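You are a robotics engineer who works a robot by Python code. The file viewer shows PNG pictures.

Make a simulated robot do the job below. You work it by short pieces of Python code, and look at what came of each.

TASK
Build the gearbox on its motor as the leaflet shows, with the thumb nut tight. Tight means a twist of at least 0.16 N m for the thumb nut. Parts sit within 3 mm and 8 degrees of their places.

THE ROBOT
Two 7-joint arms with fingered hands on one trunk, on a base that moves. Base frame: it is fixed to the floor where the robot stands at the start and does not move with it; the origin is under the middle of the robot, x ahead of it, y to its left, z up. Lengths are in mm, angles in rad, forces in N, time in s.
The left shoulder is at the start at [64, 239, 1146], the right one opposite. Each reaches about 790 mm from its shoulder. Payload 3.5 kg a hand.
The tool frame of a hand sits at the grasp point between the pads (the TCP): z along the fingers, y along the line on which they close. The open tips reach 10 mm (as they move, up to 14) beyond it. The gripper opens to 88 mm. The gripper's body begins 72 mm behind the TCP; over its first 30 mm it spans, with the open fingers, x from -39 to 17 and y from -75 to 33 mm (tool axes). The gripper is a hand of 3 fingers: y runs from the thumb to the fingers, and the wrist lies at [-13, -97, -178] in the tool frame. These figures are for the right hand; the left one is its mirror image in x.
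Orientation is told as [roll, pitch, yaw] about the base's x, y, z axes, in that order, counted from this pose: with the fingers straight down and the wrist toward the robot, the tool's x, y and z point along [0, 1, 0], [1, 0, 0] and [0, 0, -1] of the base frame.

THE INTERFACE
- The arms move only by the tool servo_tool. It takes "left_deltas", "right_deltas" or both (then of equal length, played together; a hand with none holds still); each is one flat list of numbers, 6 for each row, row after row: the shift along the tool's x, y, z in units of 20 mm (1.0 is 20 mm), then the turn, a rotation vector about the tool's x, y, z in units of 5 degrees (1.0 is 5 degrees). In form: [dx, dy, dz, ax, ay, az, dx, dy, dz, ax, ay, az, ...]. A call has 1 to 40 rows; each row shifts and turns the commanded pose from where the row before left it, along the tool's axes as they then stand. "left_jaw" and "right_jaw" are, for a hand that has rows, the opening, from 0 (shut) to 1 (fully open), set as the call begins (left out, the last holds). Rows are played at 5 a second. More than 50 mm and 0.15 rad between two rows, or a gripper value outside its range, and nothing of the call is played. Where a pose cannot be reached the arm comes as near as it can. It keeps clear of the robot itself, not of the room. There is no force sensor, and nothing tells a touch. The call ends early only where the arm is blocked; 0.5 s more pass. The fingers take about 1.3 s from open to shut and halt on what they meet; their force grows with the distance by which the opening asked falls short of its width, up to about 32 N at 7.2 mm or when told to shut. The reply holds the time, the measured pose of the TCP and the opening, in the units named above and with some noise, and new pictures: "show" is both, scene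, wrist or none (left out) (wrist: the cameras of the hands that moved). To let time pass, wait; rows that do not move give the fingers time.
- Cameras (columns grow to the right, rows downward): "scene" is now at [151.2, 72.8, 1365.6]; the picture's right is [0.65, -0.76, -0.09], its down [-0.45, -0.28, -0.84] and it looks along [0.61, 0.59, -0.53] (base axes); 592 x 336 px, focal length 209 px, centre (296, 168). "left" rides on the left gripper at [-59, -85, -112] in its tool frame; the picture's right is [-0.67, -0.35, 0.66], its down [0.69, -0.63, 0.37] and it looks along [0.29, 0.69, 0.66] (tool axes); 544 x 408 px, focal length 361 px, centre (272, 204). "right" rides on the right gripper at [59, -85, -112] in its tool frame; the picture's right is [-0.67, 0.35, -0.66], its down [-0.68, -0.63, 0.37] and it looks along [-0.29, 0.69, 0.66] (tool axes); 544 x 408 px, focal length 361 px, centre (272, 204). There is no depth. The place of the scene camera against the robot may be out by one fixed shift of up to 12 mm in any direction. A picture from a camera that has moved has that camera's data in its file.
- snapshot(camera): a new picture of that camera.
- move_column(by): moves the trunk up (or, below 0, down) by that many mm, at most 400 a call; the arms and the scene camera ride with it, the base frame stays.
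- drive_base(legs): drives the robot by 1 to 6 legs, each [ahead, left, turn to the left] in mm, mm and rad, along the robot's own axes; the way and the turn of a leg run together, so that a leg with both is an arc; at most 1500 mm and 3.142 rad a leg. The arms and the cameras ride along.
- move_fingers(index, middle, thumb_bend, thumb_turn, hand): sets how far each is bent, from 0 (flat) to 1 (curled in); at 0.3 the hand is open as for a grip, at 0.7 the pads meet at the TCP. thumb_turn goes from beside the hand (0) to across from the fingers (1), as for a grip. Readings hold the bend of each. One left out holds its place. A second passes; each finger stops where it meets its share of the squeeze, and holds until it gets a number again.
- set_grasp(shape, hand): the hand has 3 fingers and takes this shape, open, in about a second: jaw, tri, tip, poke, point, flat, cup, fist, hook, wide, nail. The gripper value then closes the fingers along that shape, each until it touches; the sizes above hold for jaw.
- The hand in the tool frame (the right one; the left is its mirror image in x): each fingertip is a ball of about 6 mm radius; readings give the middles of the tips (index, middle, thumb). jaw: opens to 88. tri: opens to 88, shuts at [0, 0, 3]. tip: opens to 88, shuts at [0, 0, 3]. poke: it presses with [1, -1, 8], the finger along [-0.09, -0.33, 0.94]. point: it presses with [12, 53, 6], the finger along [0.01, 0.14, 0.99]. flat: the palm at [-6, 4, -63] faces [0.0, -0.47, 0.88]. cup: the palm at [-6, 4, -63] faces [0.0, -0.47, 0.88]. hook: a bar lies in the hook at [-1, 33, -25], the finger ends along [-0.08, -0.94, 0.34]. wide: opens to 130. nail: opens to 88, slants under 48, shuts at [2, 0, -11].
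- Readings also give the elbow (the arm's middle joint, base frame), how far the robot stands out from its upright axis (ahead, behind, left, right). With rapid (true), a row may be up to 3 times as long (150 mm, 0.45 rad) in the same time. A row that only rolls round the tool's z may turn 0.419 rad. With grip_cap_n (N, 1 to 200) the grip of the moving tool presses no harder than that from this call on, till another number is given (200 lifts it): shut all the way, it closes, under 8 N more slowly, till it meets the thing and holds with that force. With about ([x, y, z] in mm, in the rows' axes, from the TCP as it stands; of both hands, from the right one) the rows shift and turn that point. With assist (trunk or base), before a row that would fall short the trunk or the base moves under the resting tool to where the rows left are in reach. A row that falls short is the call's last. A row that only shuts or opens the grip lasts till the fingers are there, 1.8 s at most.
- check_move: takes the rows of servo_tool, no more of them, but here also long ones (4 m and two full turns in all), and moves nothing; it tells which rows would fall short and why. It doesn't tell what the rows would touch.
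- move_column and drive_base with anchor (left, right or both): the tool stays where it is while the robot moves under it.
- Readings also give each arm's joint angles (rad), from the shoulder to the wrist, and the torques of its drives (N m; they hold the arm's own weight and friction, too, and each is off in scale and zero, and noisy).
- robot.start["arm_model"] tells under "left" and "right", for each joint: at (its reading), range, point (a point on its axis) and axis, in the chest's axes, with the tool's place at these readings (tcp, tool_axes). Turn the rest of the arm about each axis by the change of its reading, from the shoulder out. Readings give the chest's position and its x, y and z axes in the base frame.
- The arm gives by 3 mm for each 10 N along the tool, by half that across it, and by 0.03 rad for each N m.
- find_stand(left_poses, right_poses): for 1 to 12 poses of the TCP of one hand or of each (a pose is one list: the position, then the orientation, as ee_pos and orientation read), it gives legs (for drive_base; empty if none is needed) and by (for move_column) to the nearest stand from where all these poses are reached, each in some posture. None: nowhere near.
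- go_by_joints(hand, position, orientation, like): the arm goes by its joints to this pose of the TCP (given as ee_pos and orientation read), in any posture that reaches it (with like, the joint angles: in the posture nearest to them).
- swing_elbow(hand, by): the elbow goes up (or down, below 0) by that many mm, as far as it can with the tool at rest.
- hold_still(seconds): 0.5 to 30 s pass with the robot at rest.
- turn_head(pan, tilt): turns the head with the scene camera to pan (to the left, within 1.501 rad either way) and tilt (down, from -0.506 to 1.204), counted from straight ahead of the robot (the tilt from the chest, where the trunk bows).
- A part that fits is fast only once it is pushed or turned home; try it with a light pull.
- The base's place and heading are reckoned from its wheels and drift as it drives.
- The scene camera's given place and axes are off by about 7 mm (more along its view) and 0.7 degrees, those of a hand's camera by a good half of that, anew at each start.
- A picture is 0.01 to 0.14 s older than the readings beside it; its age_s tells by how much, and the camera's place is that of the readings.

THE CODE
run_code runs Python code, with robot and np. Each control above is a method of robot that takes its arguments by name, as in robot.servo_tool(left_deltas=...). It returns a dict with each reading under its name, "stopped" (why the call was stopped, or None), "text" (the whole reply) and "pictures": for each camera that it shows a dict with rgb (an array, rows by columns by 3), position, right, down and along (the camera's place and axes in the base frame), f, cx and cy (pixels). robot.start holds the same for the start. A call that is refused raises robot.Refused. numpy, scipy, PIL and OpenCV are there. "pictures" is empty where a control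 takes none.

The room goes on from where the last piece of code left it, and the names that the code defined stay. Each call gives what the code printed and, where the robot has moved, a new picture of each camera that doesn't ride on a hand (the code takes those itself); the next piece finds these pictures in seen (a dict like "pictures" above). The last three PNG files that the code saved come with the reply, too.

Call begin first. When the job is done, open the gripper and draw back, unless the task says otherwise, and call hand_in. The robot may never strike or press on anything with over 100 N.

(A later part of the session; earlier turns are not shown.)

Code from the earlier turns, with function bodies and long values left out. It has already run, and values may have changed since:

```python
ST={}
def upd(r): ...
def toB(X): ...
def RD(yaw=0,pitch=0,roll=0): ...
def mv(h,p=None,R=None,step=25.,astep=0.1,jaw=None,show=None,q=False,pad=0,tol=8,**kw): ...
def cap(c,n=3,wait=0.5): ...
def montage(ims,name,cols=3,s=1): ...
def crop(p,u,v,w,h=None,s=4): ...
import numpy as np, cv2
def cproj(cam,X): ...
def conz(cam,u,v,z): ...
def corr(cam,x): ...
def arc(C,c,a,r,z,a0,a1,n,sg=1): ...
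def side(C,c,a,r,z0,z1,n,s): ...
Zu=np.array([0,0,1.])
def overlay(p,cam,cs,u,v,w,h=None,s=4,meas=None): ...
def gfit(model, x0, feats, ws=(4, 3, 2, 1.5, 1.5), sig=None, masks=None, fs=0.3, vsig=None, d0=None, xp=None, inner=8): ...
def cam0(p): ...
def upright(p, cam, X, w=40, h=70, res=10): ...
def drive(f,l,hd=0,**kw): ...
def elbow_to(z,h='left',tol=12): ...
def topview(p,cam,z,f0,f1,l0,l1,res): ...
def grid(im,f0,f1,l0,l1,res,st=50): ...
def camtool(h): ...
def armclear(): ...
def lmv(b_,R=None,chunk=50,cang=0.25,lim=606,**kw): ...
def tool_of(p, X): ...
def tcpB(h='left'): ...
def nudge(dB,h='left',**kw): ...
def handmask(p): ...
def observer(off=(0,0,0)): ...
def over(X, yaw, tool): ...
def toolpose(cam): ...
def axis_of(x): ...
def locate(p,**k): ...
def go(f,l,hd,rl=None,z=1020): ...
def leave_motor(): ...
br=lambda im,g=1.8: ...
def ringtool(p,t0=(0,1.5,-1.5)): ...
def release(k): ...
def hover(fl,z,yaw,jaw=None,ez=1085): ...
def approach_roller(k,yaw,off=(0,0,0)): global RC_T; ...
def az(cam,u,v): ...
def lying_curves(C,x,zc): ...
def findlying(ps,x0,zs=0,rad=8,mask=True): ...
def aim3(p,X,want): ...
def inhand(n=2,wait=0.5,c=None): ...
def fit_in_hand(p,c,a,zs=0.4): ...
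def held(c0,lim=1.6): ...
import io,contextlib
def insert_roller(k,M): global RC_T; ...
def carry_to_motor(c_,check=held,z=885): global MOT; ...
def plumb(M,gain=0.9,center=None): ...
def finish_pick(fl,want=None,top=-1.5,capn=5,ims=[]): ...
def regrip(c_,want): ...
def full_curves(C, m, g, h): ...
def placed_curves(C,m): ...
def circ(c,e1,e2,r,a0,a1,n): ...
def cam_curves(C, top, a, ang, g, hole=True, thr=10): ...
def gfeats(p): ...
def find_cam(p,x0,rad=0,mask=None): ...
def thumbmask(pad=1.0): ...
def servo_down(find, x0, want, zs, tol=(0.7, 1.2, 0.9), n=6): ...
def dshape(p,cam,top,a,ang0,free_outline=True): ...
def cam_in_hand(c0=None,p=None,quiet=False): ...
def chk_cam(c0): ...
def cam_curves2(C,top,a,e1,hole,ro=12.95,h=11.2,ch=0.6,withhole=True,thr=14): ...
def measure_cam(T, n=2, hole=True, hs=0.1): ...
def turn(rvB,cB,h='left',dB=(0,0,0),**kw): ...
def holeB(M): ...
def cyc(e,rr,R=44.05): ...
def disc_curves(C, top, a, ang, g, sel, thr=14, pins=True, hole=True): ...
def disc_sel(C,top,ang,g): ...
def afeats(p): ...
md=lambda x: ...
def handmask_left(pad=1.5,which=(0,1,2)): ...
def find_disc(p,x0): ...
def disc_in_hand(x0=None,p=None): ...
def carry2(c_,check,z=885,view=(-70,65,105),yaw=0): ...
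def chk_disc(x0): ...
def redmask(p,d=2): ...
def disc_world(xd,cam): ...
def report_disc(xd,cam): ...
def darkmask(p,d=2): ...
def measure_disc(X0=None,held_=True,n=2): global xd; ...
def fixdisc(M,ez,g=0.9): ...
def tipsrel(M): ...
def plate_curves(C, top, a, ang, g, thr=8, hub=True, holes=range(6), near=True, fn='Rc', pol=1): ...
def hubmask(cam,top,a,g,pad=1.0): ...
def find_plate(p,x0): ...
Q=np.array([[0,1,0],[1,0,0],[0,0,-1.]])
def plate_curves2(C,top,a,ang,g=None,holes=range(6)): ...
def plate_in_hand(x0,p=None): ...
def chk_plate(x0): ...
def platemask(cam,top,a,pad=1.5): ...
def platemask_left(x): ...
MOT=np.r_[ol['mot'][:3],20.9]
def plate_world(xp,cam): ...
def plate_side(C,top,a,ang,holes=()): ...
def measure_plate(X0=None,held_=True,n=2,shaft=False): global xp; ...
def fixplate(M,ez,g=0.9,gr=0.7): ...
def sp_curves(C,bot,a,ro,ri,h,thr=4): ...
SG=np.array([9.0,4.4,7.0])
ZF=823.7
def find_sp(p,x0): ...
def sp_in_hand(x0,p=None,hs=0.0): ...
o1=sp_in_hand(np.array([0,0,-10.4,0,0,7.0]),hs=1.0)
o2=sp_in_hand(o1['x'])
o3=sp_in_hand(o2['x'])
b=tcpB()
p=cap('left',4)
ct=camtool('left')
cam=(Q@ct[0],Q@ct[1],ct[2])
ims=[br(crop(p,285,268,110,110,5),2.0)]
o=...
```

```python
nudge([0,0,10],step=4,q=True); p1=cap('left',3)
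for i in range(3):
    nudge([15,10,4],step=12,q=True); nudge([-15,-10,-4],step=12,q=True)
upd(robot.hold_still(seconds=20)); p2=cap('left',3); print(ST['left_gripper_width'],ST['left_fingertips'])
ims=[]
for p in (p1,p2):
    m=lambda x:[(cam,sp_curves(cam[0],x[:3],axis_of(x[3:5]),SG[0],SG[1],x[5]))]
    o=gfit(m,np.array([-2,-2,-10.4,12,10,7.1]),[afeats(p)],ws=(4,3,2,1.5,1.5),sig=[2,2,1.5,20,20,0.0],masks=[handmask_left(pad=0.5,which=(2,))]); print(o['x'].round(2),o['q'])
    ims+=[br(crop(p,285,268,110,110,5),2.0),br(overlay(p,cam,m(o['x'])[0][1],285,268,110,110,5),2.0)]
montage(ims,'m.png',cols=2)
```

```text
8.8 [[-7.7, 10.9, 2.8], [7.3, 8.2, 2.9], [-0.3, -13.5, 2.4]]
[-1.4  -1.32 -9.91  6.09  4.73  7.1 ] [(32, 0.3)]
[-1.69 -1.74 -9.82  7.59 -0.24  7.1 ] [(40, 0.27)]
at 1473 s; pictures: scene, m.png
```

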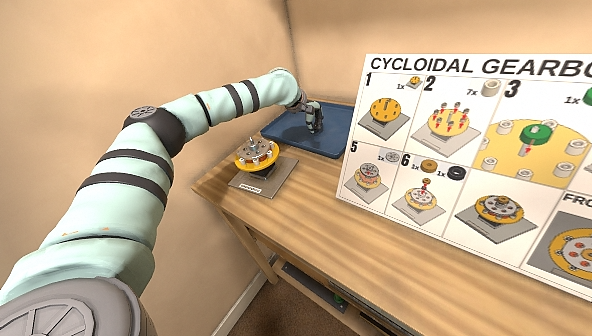

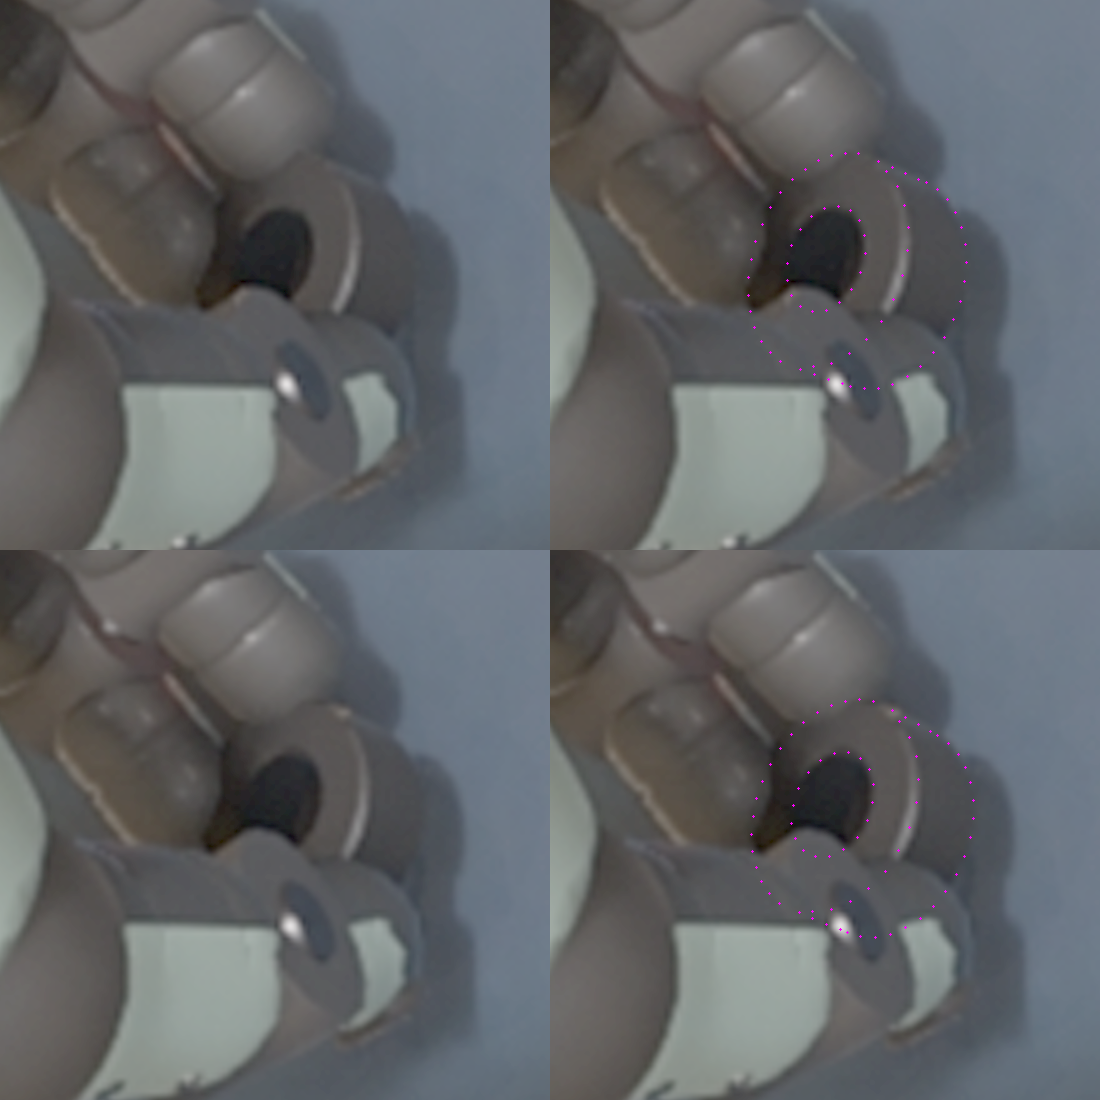

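```python
def sp_in_hand(x0,p=None):
    p=p or cap('left',2); ct=camtool('left'); cam=(Q@ct[0],Q@ct[1],ct[2])
    m=lambda x:[(cam,sp_curves(cam[0],x[:3],axis_of(x[3:5]),SG[0],SG[1],7.1))]
    o=gfit(m,x0,[afeats(p)],ws=(3,2,1.5,1.5),sig=[2,2,1.0,10,10],masks=[handmask_left(pad=0.5,which=(2,))]); print('spacer in hand (y,x,-z,tilt)',o['x'].round(2),o['q'],ST['left_gripper_width'],ST['left_fingertips'])
    o['im']=br(overlay(p,cam,m(o['x'])[0][1],285,268,110,110,5),1.8); return o
def chk_sp(x0):
    o=sp_in_hand(x0)
    if np.abs(o['x'][:3]-x0[:3]).max()>1.8 or o['q'][0][0]<20 or ST['left_gripper_width']<6.5: montage([o['im']],'a.png'); raise RuntimeError('grip changed')
    return o['x']
xs=o['x'][:5].copy()
lmv(np.r_[tcpB()[:2],875],step=8,q=True); xs=chk_sp(xs)
xs=carry2(xs,chk_sp,z=885,view=(-30,25,95),yaw=0)
observer((5,-20,22))
pl=cap('left',2); pr=cap('right',2,wait=0)
def locate2(p,extra_mask=None):
    c=cam0(p); mk=redmask(p)|platemask(c,MOT[:3]+[0,0,19.9],Zu,2.5)
    if extra_mask is not None: mk=mk|extra_mask
    return locate(p,wide=True,shaft=False,mask=mk)
ol=locate2(pl,handmask_left()); orr=locate2(pr)
print(ol['mot'].round(2),ol['q'],orr['mot'].round(2),orr['q'],MOT)
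ims=[]
for p,oo in ((pl,ol),(pr,orr)):
    X=np.vstack([c[0][0] for c in oo['cs']])[oo['meas'][0][2]]; ims.append(overlay(p,oo['cam'],[(X,)],272,204,544,408,1.5))
montage(ims,'m.png',cols=2)
```

```text
spacer in hand (y,x,-z,tilt) [-1.66 -1.61 -9.89  7.14 -0.67] [(40, 0.22)] 8.8 [[-7.7, 10.9, 2.8], [7.3, 8.2, 2.9], [-0.3, -13.5, 2.4]]
base [459.62   31.819   0.26 ] []
spacer in hand (y,x,-z,tilt) [-1.08 -1.56 -9.97  0.93  2.03] [(41, 0.18)] 6.7 [[-7.7, 10.9, 2.8], [8.3, 8.4, 4.1], [0.3, -13.7, 2.9]]
elbow [ 577.  586. 1066.] q [1.312, 1.51, -0.579, 1.702, 1.976, -1.55, 0.754]
spacer in hand (y,x,-z,tilt) [ -0.91  -1.3  -10.4    2.53  -2.54] [(40, 0.21)] 6.5 [[-7.7, 10.9, 2.8], [8.3, 8.4, 4.1], [0.1, -12.3, 3.5]]
right B [982.8 362.  966.4] err [-0.3  1.7  0.2] rot [-0.1  0.  -0. ] w 0.0 elb [ 921.  -76. 1108.]
[972.5  495.16 894.87  20.58] [(106, 0.21)] [972.33 494.77 895.76  20.93] [(82, 0.13)] [973.063 495.354 896.195  20.9  ]
at 1498 s; pictures: scene, m.png
```

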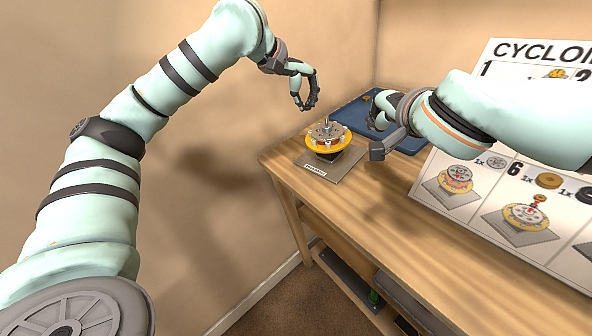

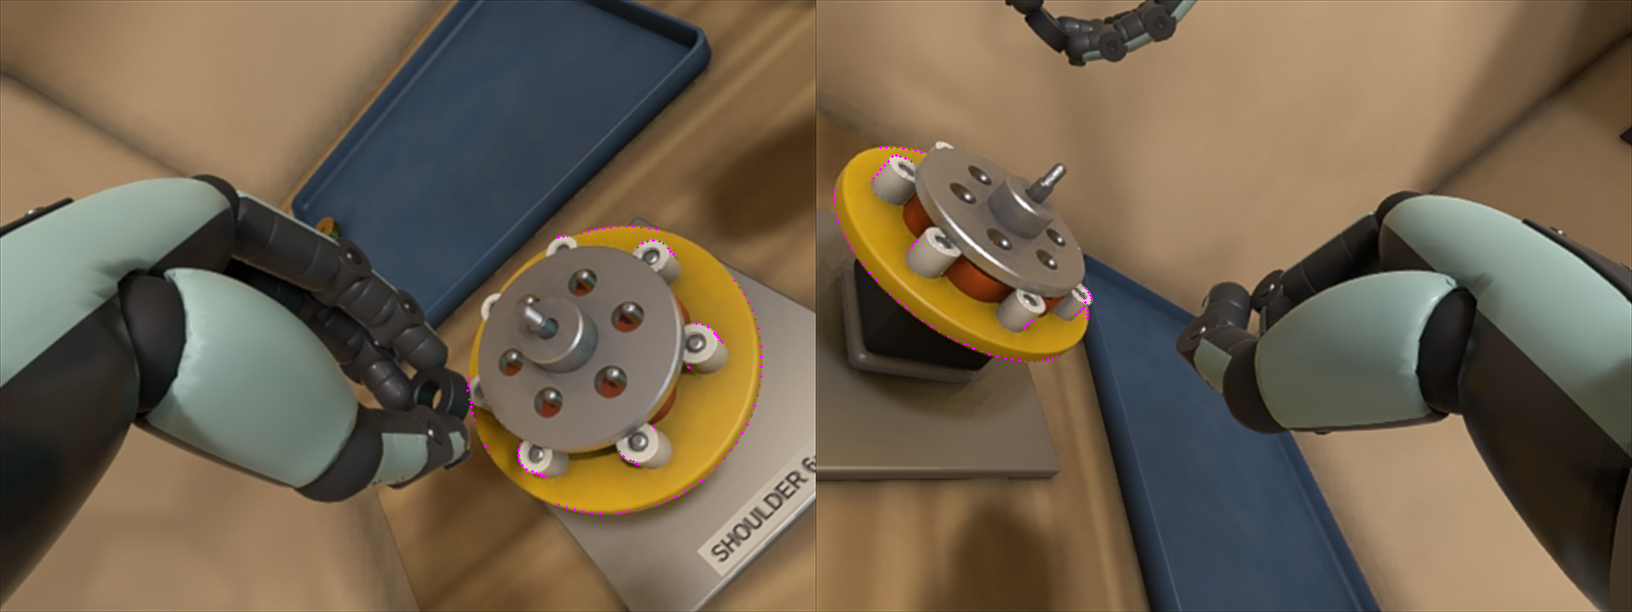

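```python
MOT=np.r_[(ol['mot'][:3]+orr['mot'][:3])/2,20.9]
lmv(over(MOT[:3]+[0,0,59],0,(xs[1],xs[0],-xs[2])),RD(0),step=14,q=True)
def measure_sp(n=2):
    global xs
    pl=cap('left',n); pr=cap('right',n,wait=0); hm=handmask_left()
    with contextlib.redirect_stdout(io.StringIO()): xs=sp_in_hand(xs,pl)['x']
    ol=locate2(pl,hm); orr=locate2(pr); cams=[ol['cam'],orr['cam']]
    tp,tR=toolpose(cams[0]); a=tR@Q.T@axis_of(xs[3:5]); X0=np.r_[tp+tR@Q.T@xs[:3],100*a[:2]/a[2]]
    def m(x):
        a=axis_of(x[3:5]); C=cams[1][0]
        return [(cams[0],sp_curves(cams[0][0],x[:3],a,SG[0],SG[1],7.1)),(cams[1],[(arc(C,x[:3],a,SG[0],0.1,-85,85,24),'lum',-1,10),(arc(C,x[:3],a,SG[1],7.1,0,340,12),'rgb',0,6),(arc(C,x[:3],a,SG[0]-0.2,7.0,-70,70,12),'rgb',0,5)]+[(side(C,x[:3],a,SG[0],0.8,3,3,s),'lum',-1,10) for s in(1,-1)])]
    o=gfit(m,X0,[afeats(pl),afeats(pr)],ws=(3,2,1.5,1.5),sig=[1.5,1.5,1.5,6,6],masks=[handmask_left(pad=0.5,which=(2,)),None]); x=o['x']; a=axis_of(x[3:5]); e=x[:3]-MOT[:3]
    print('spacer err',e.round(2),'tilt',np.degrees(a[:2]).round(1),'mono',(X0[:3]-x[:3]).round(1),o['q'],ol['q'],orr['q'],'hand',xs.round(1),ST['left_gripper_width'])
    ims=[]
    for p,cam,(_,cs),me in zip((pl,pr),cams,m(x),o['meas']):
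        u,v=cproj(cam,x[:3]-[0,0,3]); X=np.vstack([c[0][0] for c in cs])[me[2]]
        ims.append(br(overlay(p,cam,[(X,)]+[(side(cam[0],MOT[:3],Zu,2.9,43,52,5,s)[0],) for s in(1,-1)],u,v,120,120,6),1.3))
    return dict(e=e,a=a,x=x,ims=ims,bt=(x[:3]-tp)@tR,pl=pl,pr=pr,cams=cams)
M=measure_sp(); montage(M['ims'],'m.png',cols=2)
```

```text
spacer err [ 1.39 -1.93 61.13] tilt [1.2 2.4] mono [ 0.4  0.2 -0.4] [(38, 0.15), (46, 0.31)] [(101, 0.15)] [(82, 0.13)] hand [ -0.8  -1.5 -10.1   1.    4.5] 8.8
at 1500 s; pictures: scene, m.png
```

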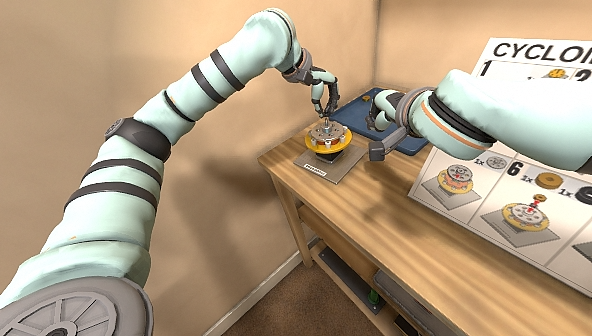

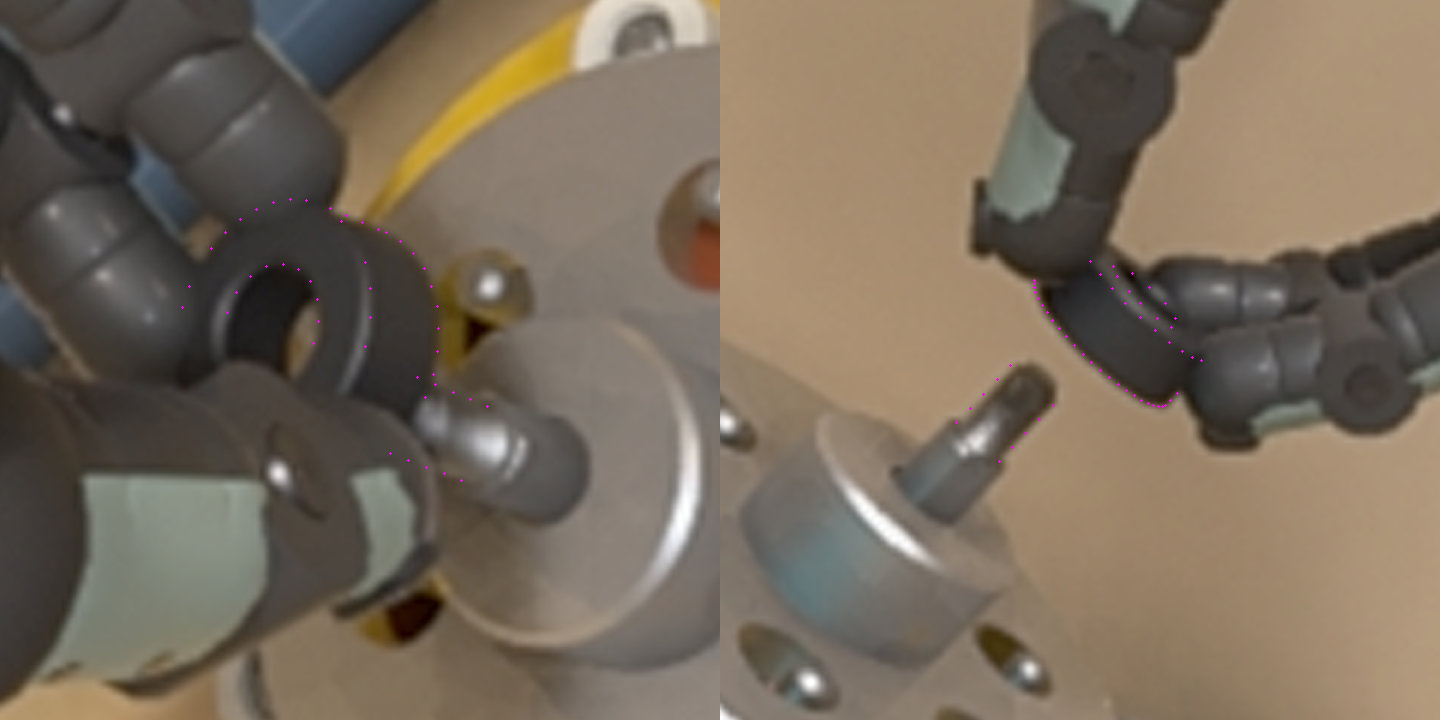

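```python
nudge([-M['e'][0],-M['e'][1],56.5-M['e'][2]],step=2,q=True); M=measure_sp()
for i in range(3):
    if np.linalg.norm(M['e'][:2])<0.7: break
    nudge([-0.7*M['e'][0],-0.7*M['e'][1],0.5*(56-M['e'][2])],step=2,q=True); M=measure_sp()
if np.linalg.norm(M['e'][:2])<0.8:
    nudge([-0.7*M['e'][0],-0.7*M['e'][1],51-M['e'][2]],step=1.5,q=True); M=measure_sp()
    nudge([-0.7*M['e'][0],-0.7*M['e'][1],45-M['e'][2]],step=1.5,q=True); M=measure_sp()
montage(M['ims'],'m.png',cols=2)
```

```text
spacer err [-0.5  -0.59 56.97] tilt [1.6 2.5] mono [ 0.1  0.1 -0.1] [(38, 0.26), (45, 0.3)] [(99, 0.15)] [(83, 0.13)] hand [-1.2 -1.6 -9.8  2.7  3.8] 8.8
spacer err [-1.11  0.48 57.11] tilt [1.4 2. ] mono [ 0.  0. -0.] [(37, 0.17), (46, 0.28)] [(99, 0.18)] [(83, 0.13)] hand [-1.2 -1.6 -9.7  2.4  3.6] 8.8
spacer err [ 0.24 -0.17 57.19] tilt [1.4 2.3] mono [-0.2 -0.   0.2] [(39, 0.24), (47, 0.3)] [(100, 0.16)] [(82, 0.13)] hand [-1.5 -1.7 -9.5  2.6  3.1] 8.8
spacer err [-0.32  0.19 50.94] tilt [1.6 1.9] mono [-0.3 -0.1  0.3] [(39, 0.22), (43, 0.28)] [(92, 0.17)] [(83, 0.13)] hand [-1.5 -1.7 -9.4  2.7  2.6] 8.8
spacer err [ 0.31  0.19 45.33] tilt [-0.   1.4] mono [-0.1 -0.   0.1] [(37, 0.2), (45, 0.26)] [(92, 0.17)] [(83, 0.12)] hand [-1.6 -2.  -9.6  0.3  2.6] 8.3
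at 1507 s; pictures: scene, m.png
```

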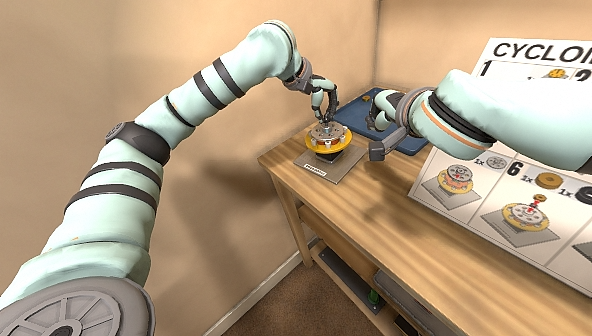

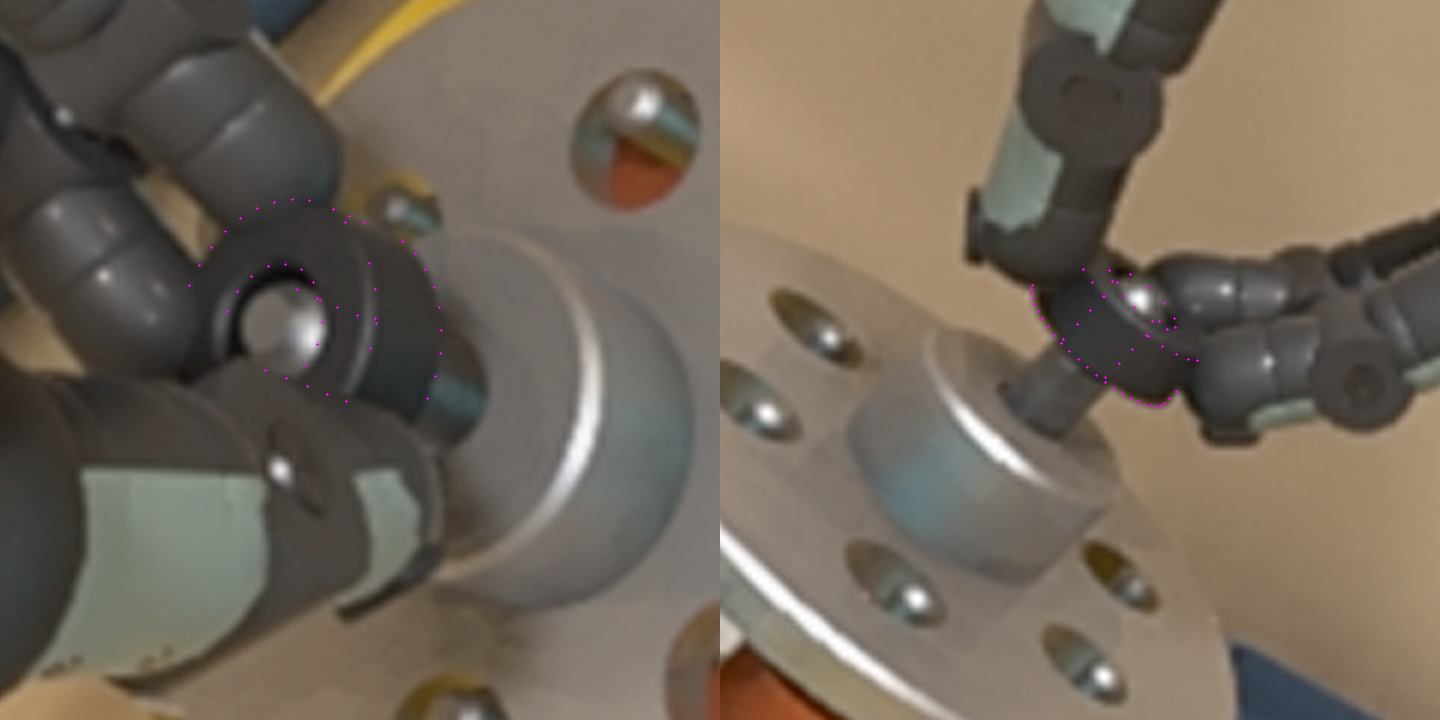

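```python
for zt in (43,40,37,35):
    z0=M['e'][2]; nudge([-0.6*M['e'][0],-0.6*M['e'][1],zt-z0],step=1.2,q=True); M=measure_sp()
    if M['e'][2]>zt+1.3 or np.degrees(np.linalg.norm(M['a'][:2]))>8: break
montage(M['ims'],'m.png',cols=2)
```

```text
spacer err [-0.12 -0.43 41.88] tilt [-0.8  1.2] mono [-0.5 -0.1  0.3] [(35, 0.37), (37, 0.16)] [(91, 0.16)] [(82, 0.12)] hand [-1.7 -2.1 -9.3 -1.5  3.9] 8.3
spacer err [-0.47 -0.19 40.02] tilt [2.2 8.5] mono [-0.9 -0.4  1.1] [(37, 0.43), (39, 0.44)] [(90, 0.17)] [(83, 0.12)] hand [-2.8 -2.7 -9.4 -0.4 15.1] 8.3
at 1509 s; pictures: scene, m.png
```

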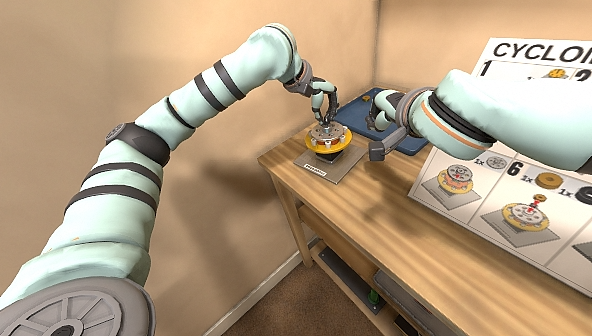

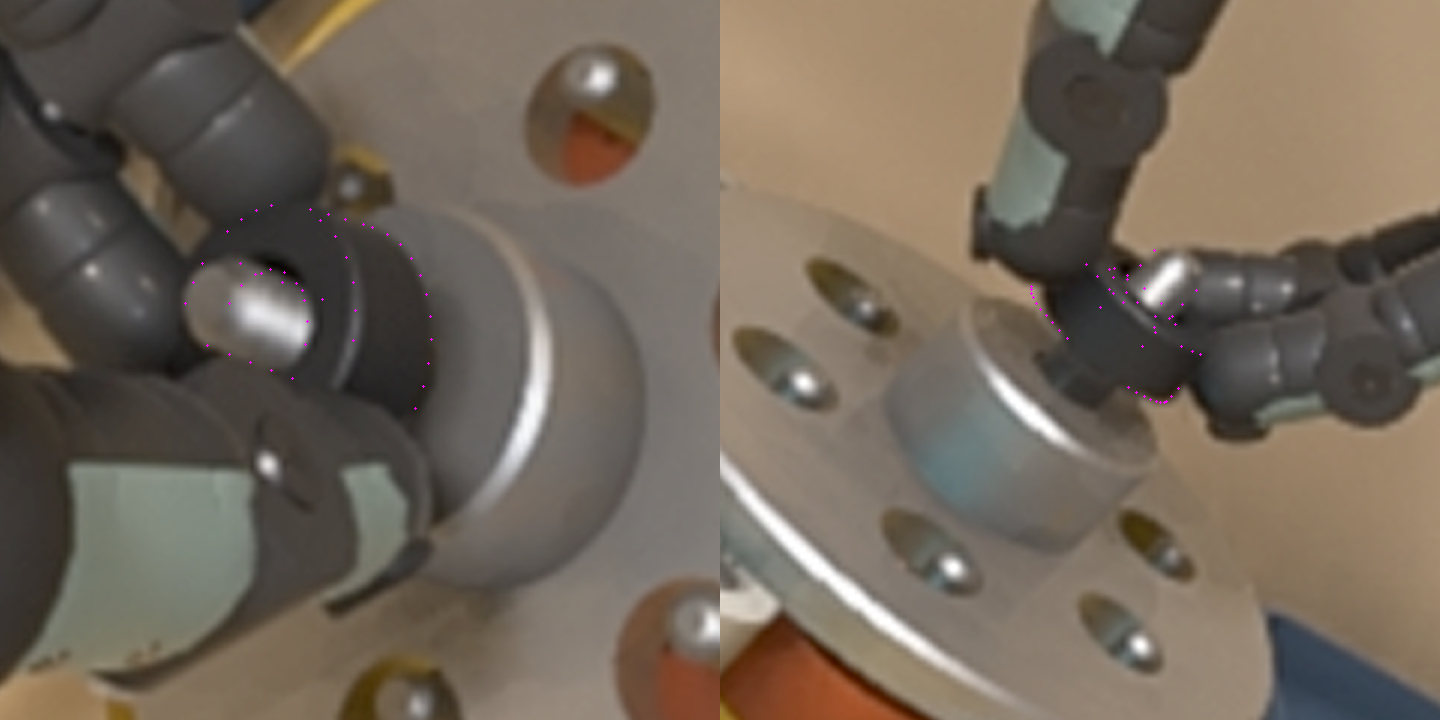

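```python
mv('left',jaw=0.3,pad=6,q=True); print(ST['left_gripper_width'],ST['left_fingertips'])
pl=cap('left',2); pr=cap('right',2,wait=0); ol=locate2(pl,handmask_left()); orr=locate2(pr)
ims=[br(np.ascontiguousarray(upright(p,oo['cam'],MOT[:3]+[0,0,42],w=50,h=44,res=14)),1.4) for p,oo in((pl,ol),(pr,orr))]
montage(ims,'m.png',cols=2)
```

```text
26.3 [[-7.6, 19.2, 3.4], [7.1, 20.4, 4.5], [0.8, -20.1, 1.5]]
at 1512 s; pictures: scene, m.png
```

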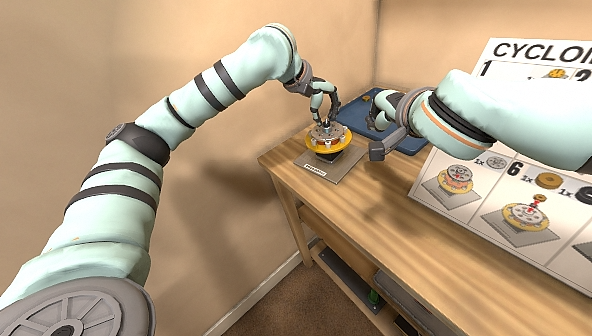

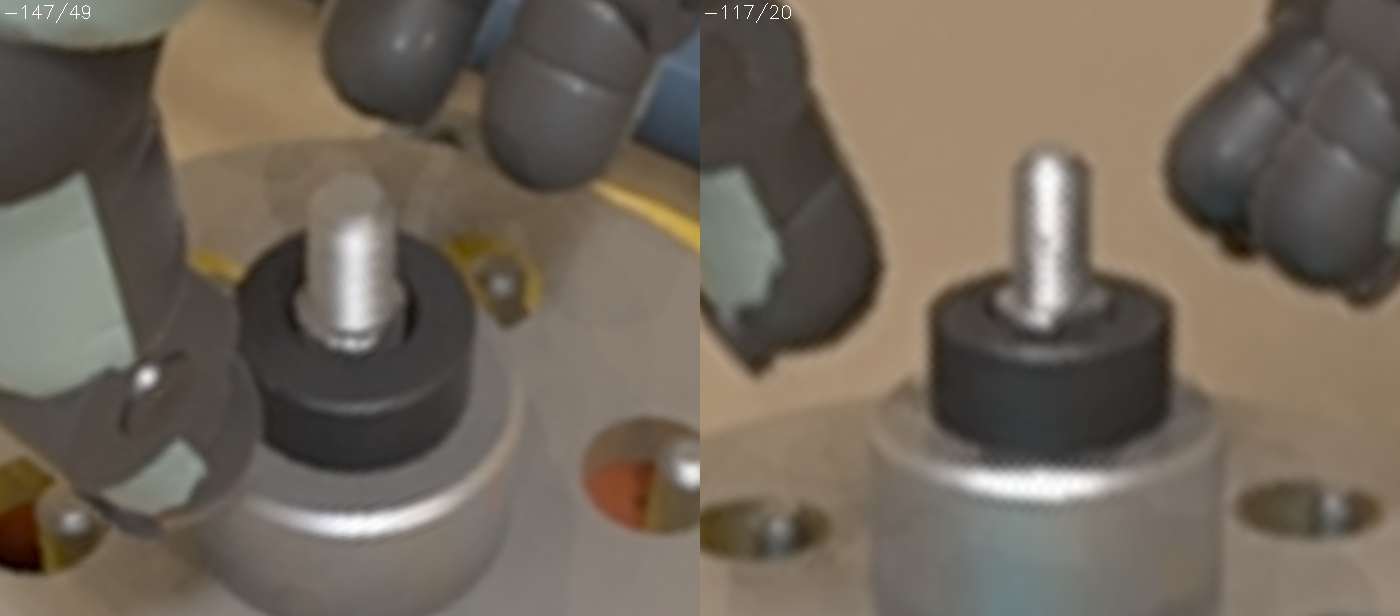

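```python
nudge([0,0,25],step=6,q=True)
leave_motor()
lmv((1080,460,1010),RD(0),q=True,jaw=1.0); elbow_to(1110,tol=20)
drive(495,60,0,anchor='left')
go(568,150,-15)
print(tcpB(),toB(ST['left_elbow']),ST['left_joint angles'])
```

```text
elbow [ 706.  518. 1110.] q [1.838, 1.094, -1.093, 1.187, 1.904, -1.475, 0.7]
base [492.445  65.01   -0.01 ] []
elbow [ 762.  556. 1094.] q [1.51, 1.494, -0.785, 1.51, 1.997, -1.546, 0.705]
base [566.597 147.778  -0.264] []
[1263.58   347.635 1020.6  ] [ 956.14   552.675 1098.7  ] [1.511, 1.496, -0.787, 1.51, 1.998, -1.546, 0.705]
at 1530 s; pictures: scene
```

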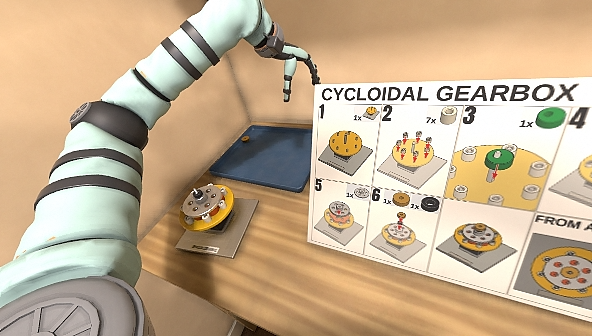

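```python
hover(np.array([1290,590.]),915,10,jaw=1.0,ez=1090)
pa=cap('left',3)
lmv((1290,595,870),RD(10),step=12); pb=cap('left',3); print(armclear())
montage([br(pa['rgb'],1.3),br(pb['rgb'],1.3)],'m.png',cols=2,s=1.4)
```

```text
left B [1289.7  589.8  913.7] err [-0.3 -0.2 -1.3] rot [-0.1 -0.  -0.4] w 81.7 elb [ 898.  598. 1088.]
clear 172 [1.11, 1.7, -0.834, 1.229, 1.834, -1.136, 0.681]
left B [1289.8  594.5  870.1] err [-0.2 -0.5  0.1] rot [-0.1 -0.  -0.4] w 81.7 elb [ 901.  599. 1074.]
155.88123953164134
at 1542 s; pictures: scene, m.png
```

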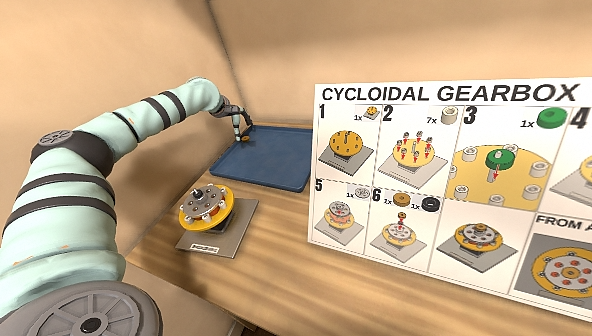

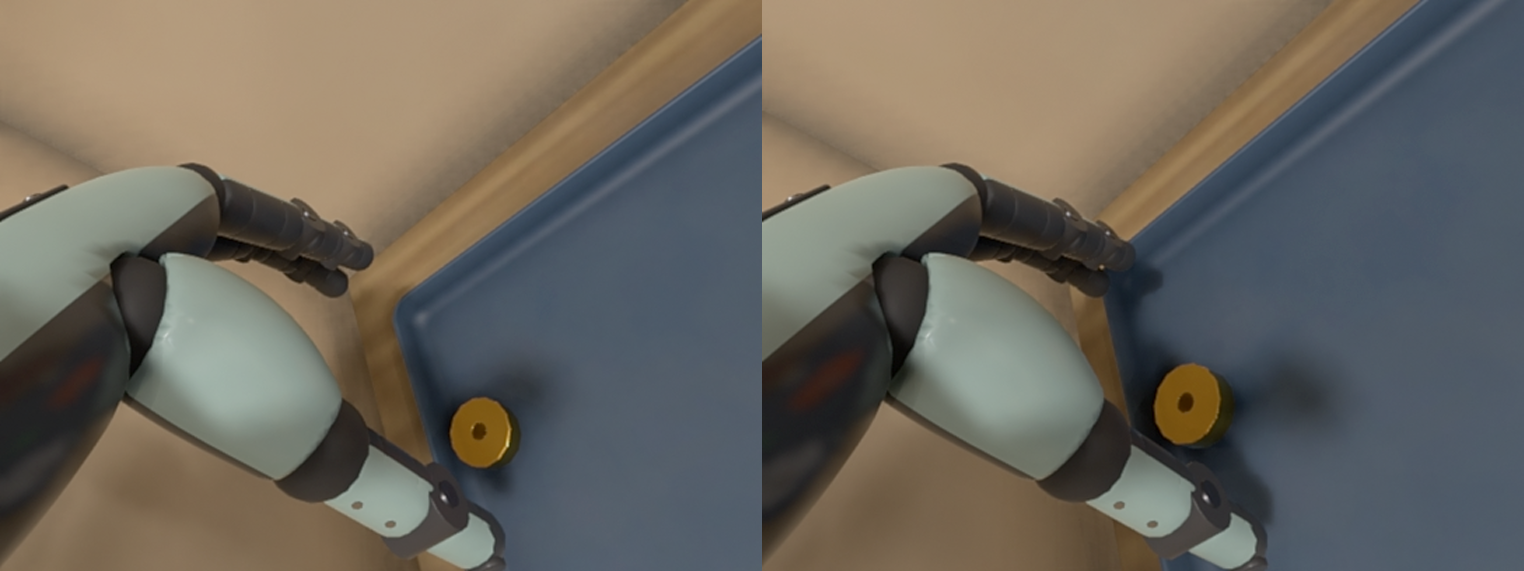

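```python
ps=[pa,pb]; cams=[cam0(p) for p in ps]
X=conz(cams[1],(1186-762)/1.4,402/1.4,835); print(X,conz(cams[0],479/1.4,431/1.4,835))
def nut_curves(C,bot,a,ro,ri,h,thr=6,fn='rgb',pol=0):
    return [(arc(C,bot,a,ro,h-0.3,95,265,24),fn,pol,thr),(arc(C,bot,a,ro,0.3,-85,85,24),fn,pol,thr),(arc(C,bot,a,ri,h,0,340,18),'rgb',0,thr),(arc(C,bot,a,ro-0.3,h-0.2,-75,75,18),'rgb',0,thr)]+[(side(C,bot,a,ro,1,h-1,5,s),fn,pol,thr) for s in(1,-1)]
m=lambda x:[(c,nut_curves(c[0],x[:3],Zu,*x[3:6])) for c in cams]
o=gfit(m,np.r_[X[:2],823.7,14,3,11.5],[afeats(p) for p in ps],ws=(4,3,2,1.5,1.5),sig=[3,3,0.3,1,1,2],vsig=(0.7,0.002))
print(o['x'].round(2),o['q']); NX=o['x'].copy()
ims=[]
for i,p in enumerate(ps):
    c=corr(cams[i],o['D'][i]); u,v=cproj(c,o['x'][:3]+[0,0,6]); ims.append(br(overlay(p,c,nut_curves(c[0],o['x'][:3],Zu,*o['x'][3:6]),u,v,72,72,8),1.8))
ims.append(br(grid(topview(pb,cams[1],836,1250,1346,565,661,6),1250,1346,565,661,6,st=10),1.8))
montage(ims,'m.png',cols=3)
```

```text
[1294.112  607.063  835.   ] [1293.789  607.218  835.   ]
[1294.99  608.32  823.73   14.38    3.39    9.18] [(90, 0.25), (92, 0.24)]
at 1542 s; pictures: m.png
```

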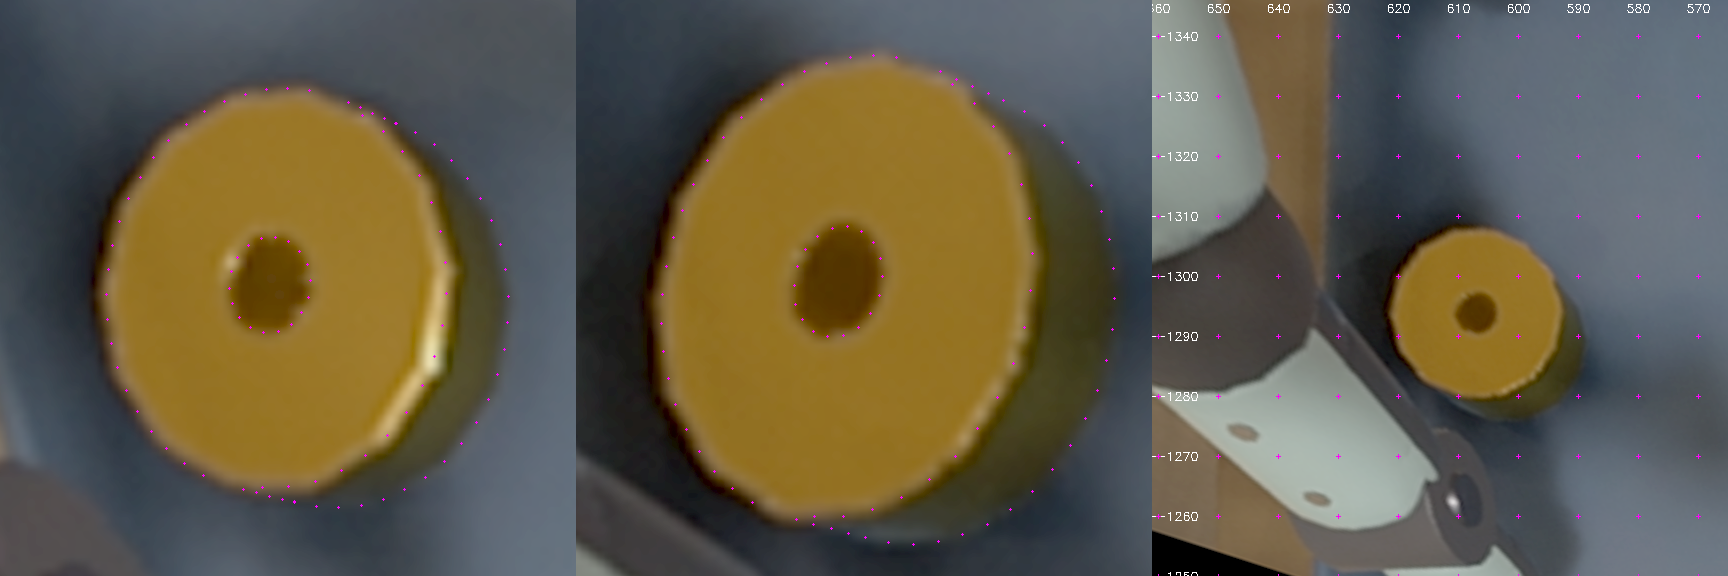

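```python
NG=np.array([14.4,3.3,9.6])
def nfeats(p):
    F=afeats(p); I=p['imf'].astype(np.float32); F['yb']=(I[...,0]+I[...,1])/2-I[...,2]; return F
def nut_top(C,bot,a):
    return [(arc(C,bot,a,NG[0],NG[2]-0.2,95,265,28),'yb',1,10),(arc(C,bot,a,NG[1],NG[2],0,340,18),'R',-1,10),(arc(C,bot,a,NG[0]-0.3,NG[2]-0.2,-80,80,24),'R',1,10)]
def find_nut(p,x0):
    cam=cam0(p); hm=handmask_left(pad=1.0,which=(2,))
    m=lambda x:[(cam,nut_top(cam[0],np.r_[x[:2],ZF],Zu))]
    o=gfit(m,x0[:2],[nfeats(p)],ws=(6,4,3,2,1.5,1.5),sig=[4,4],masks=[hm]); o['X']=np.r_[o['x'][:2],ZF]
    u,v=cproj(cam,o['X']+[0,0,5]); o['im']=br(overlay(p,cam,m(o['x'])[0][1],u,v,180,180,4),1.8); return o
mv('left',jaw=0.44,pad=6,q=True,grip_cap_n=8); print(ST['left_gripper_width'],ST['left_fingertips'])
lmv((NX[0],NX[1]-3,856),RD(5),step=10,lim=612); print(armclear(),toB(ST['left_elbow']))
p=cap('left',2); o=find_nut(p,NX[:2]); print(o['x'].round(2),o['q'],tool_of(p,o['X']).round(1))
montage([o['im'],br(p['rgb'],1.5)],'m.png',cols=2)
```

```text
39.2 [[-6.9, 25.8, 2.0], [7.4, 25.6, 2.9], [-0.4, -26.4, 1.3]]
left B [1295.6  605.2  855.5] err [ 0.6 -0.1 -0.5] rot [-0.1 -0.1  0.2] w 39.2 elb [ 910.  594. 1064.]
151.83269621781025 [ 909.968  594.224 1064.2  ]
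[1295.84  608.9 ] [(52, 0.27)] [ 3.8  0.5 32.9]
at 1548 s; pictures: scene, m.png
```

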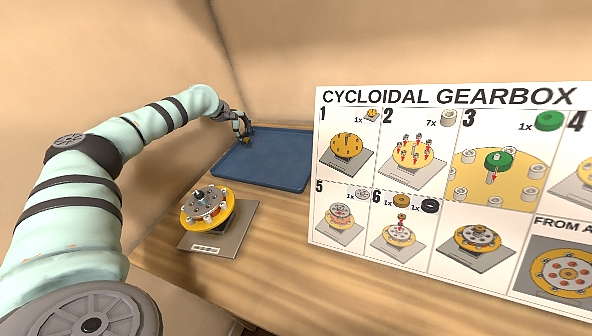

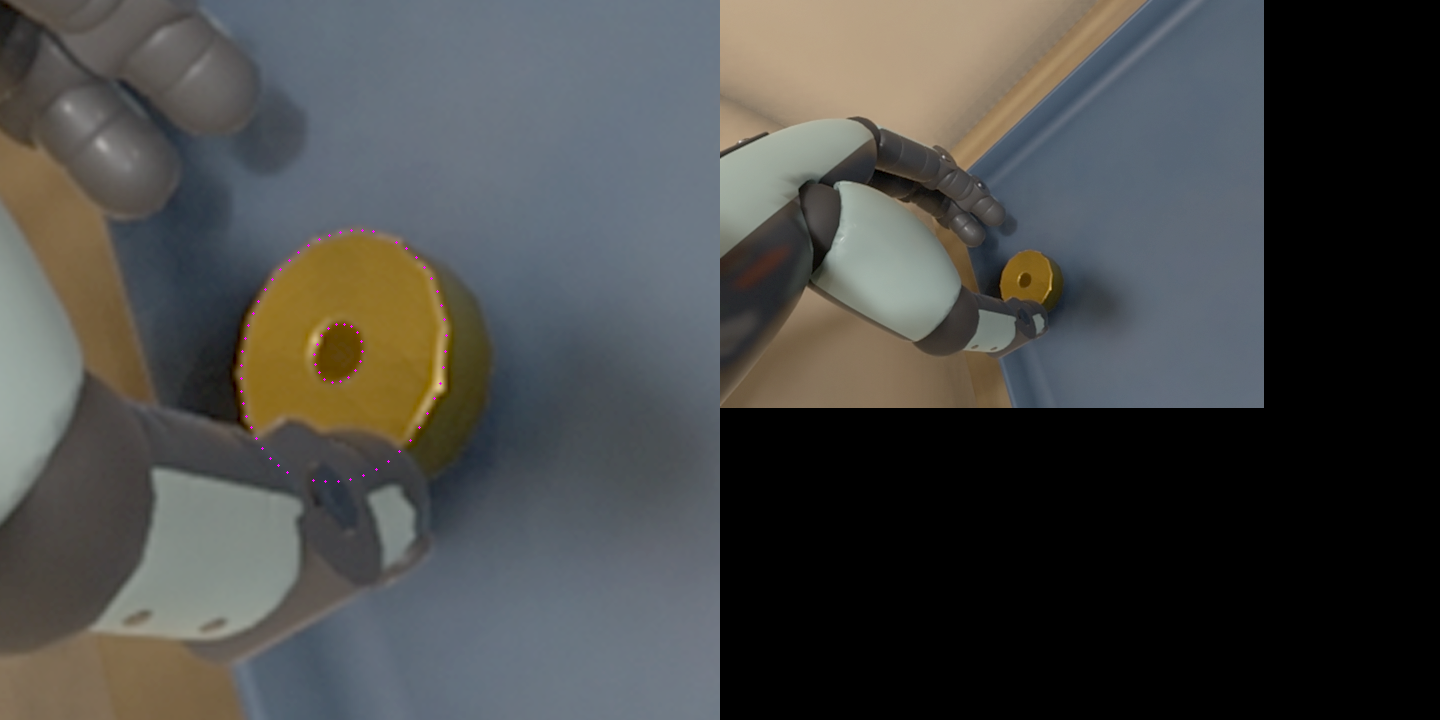

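```python
o,p=servo_down(find_nut,o['x'],np.array([1.2,0.3]),(23,11.2),tol=(0.7,1.0,0.7))
print(armclear(),tcpB(),ST['left_fingertips'],toB(ST['left_elbow']))
montage([o['im'],br(p['rgb'],1.5)],'m.png',cols=2)
```

```text
pre [1296.   609.1] [(53, 0.23)] [ 1.1 -0.1 23.7]
 down [1296.4  609.1] [(50, 0.31)] [ 0.8  0.7 10.8]
143.6410402338699 [1294.787  607.859  834.285] [[-6.9, 25.8, 2.0], [7.4, 25.6, 2.9], [-0.4, -26.4, 1.3]] [ 911.808  594.103 1056.6  ]
at 1552 s; pictures: scene, m.png
```

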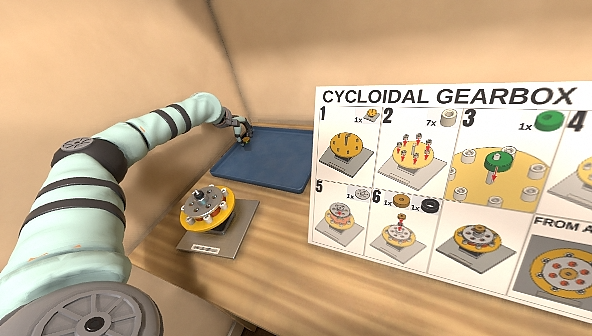

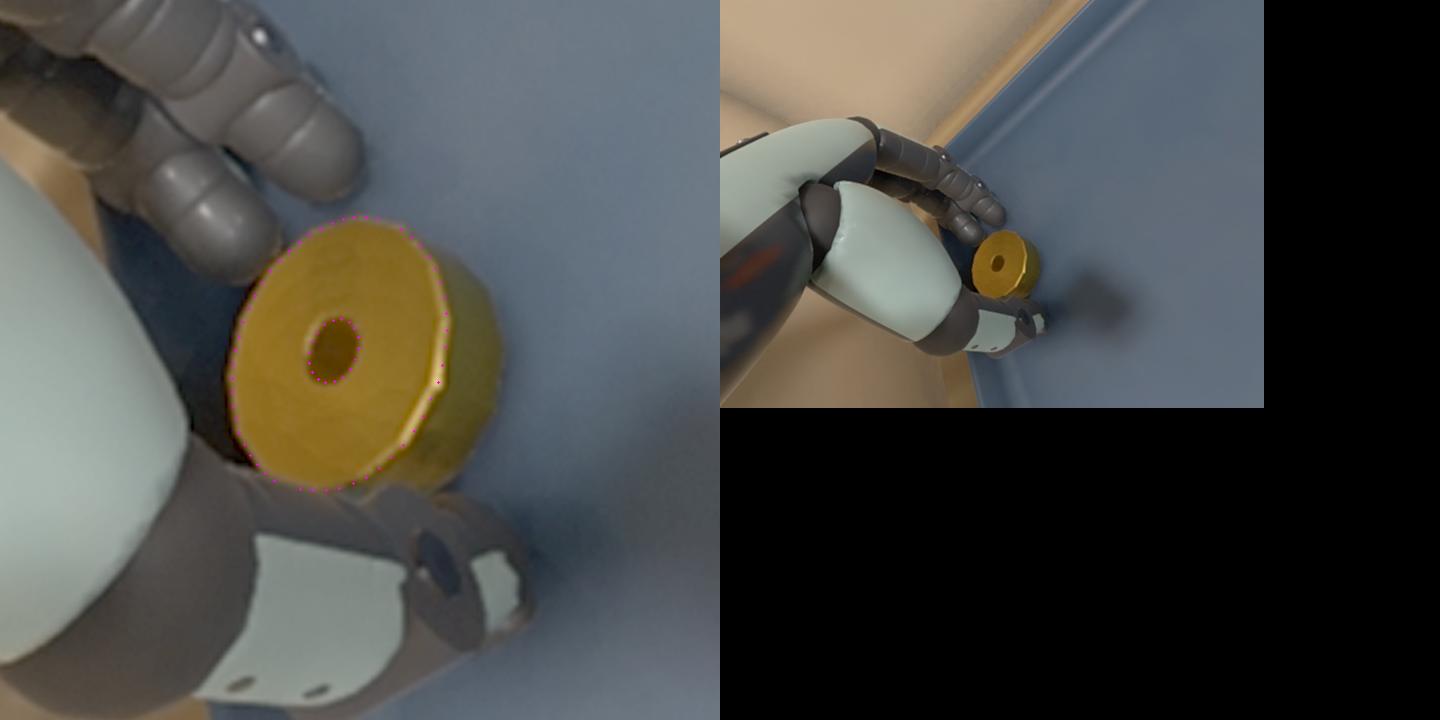

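```python
nudge([0,0,-0.5],step=2,q=True)
mv('left',jaw=0.0,pad=8,q=True,grip_cap_n=9); print(ST['left_gripper_width'],ST['left_fingertips'])
def nut_full(C,bot,a):
    return nut_top(C,bot,a)+[(arc(C,bot,a,NG[0],0.3,-85,85,24),'rgb',0,6)]
def nut_in_hand(x0,p=None):
    p=p or cap('left',2); ct=camtool('left'); cam=(Q@ct[0],Q@ct[1],ct[2])
    m=lambda x:[(cam,nut_full(cam[0],x[:3],axis_of(x[3:5])))]
    o=gfit(m,x0,[nfeats(p)],ws=(4,3,2,1.5,1.5),sig=[2,2,1.0,8,8],masks=[handmask_left(pad=0.5,which=(2,))]); print('nut in hand (y,x,-z,tilt)',o['x'].round(2),o['q'],ST['left_gripper_width'],ST['left_fingertips'])
    o['im']=br(overlay(p,cam,m(o['x'])[0][1],285,268,130,130,4.5),1.6); return o
def chk_nut(x0):
    o=nut_in_hand(x0)
    if np.abs(o['x'][:3]-x0[:3]).max()>1.8 or o['q'][0][0]<30 or ST['left_gripper_width']<17: montage([o['im']],'a.png'); raise RuntimeError('grip changed')
    return o['x']
o1=nut_in_hand(np.array([0.5,0.5,-10.4,0,0.]))
nudge([0,-3,7],step=3,q=True); nudge([-10,-35,3],step=8,q=True); upd(robot.hold_still(seconds=1.0))
o2=nut_in_hand(o1['x'])
upd(robot.hold_still(seconds=10)); o3=nut_in_hand(o2['x'])
montage([o1['im'],o2['im'],o3['im']],'m.png',cols=3)
```

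```text
21.3 [[-6.8, 16.2, 3.3], [7.6, 13.3, 3.6], [0.0, -19.5, 2.2]]
nut in hand (y,x,-z,tilt) [ 1.74  0.71 -9.87  1.92 -4.81] [(62, 0.22)] 21.5 [[-6.7, 16.6, 4.8], [7.6, 13.3, 3.6], [0.0, -19.5, 2.2]]
nut in hand (y,x,-z,tilt) [ 1.11  0.59 -9.28  3.09 -7.94] [(64, 0.2)] 21.5 [[-6.7, 16.6, 4.8], [7.6, 13.3, 3.6], [1.1, -19.8, 2.0]]
nut in hand (y,x,-z,tilt) [ 0.18  0.26 -9.07  2.82 -4.32] [(62, 0.23)] 20.5 [[-6.9, 14.8, 3.3], [7.6, 13.3, 3.6], [-0.3, -20.2, 2.1]]
at 1569 s; pictures: scene, m.png
```

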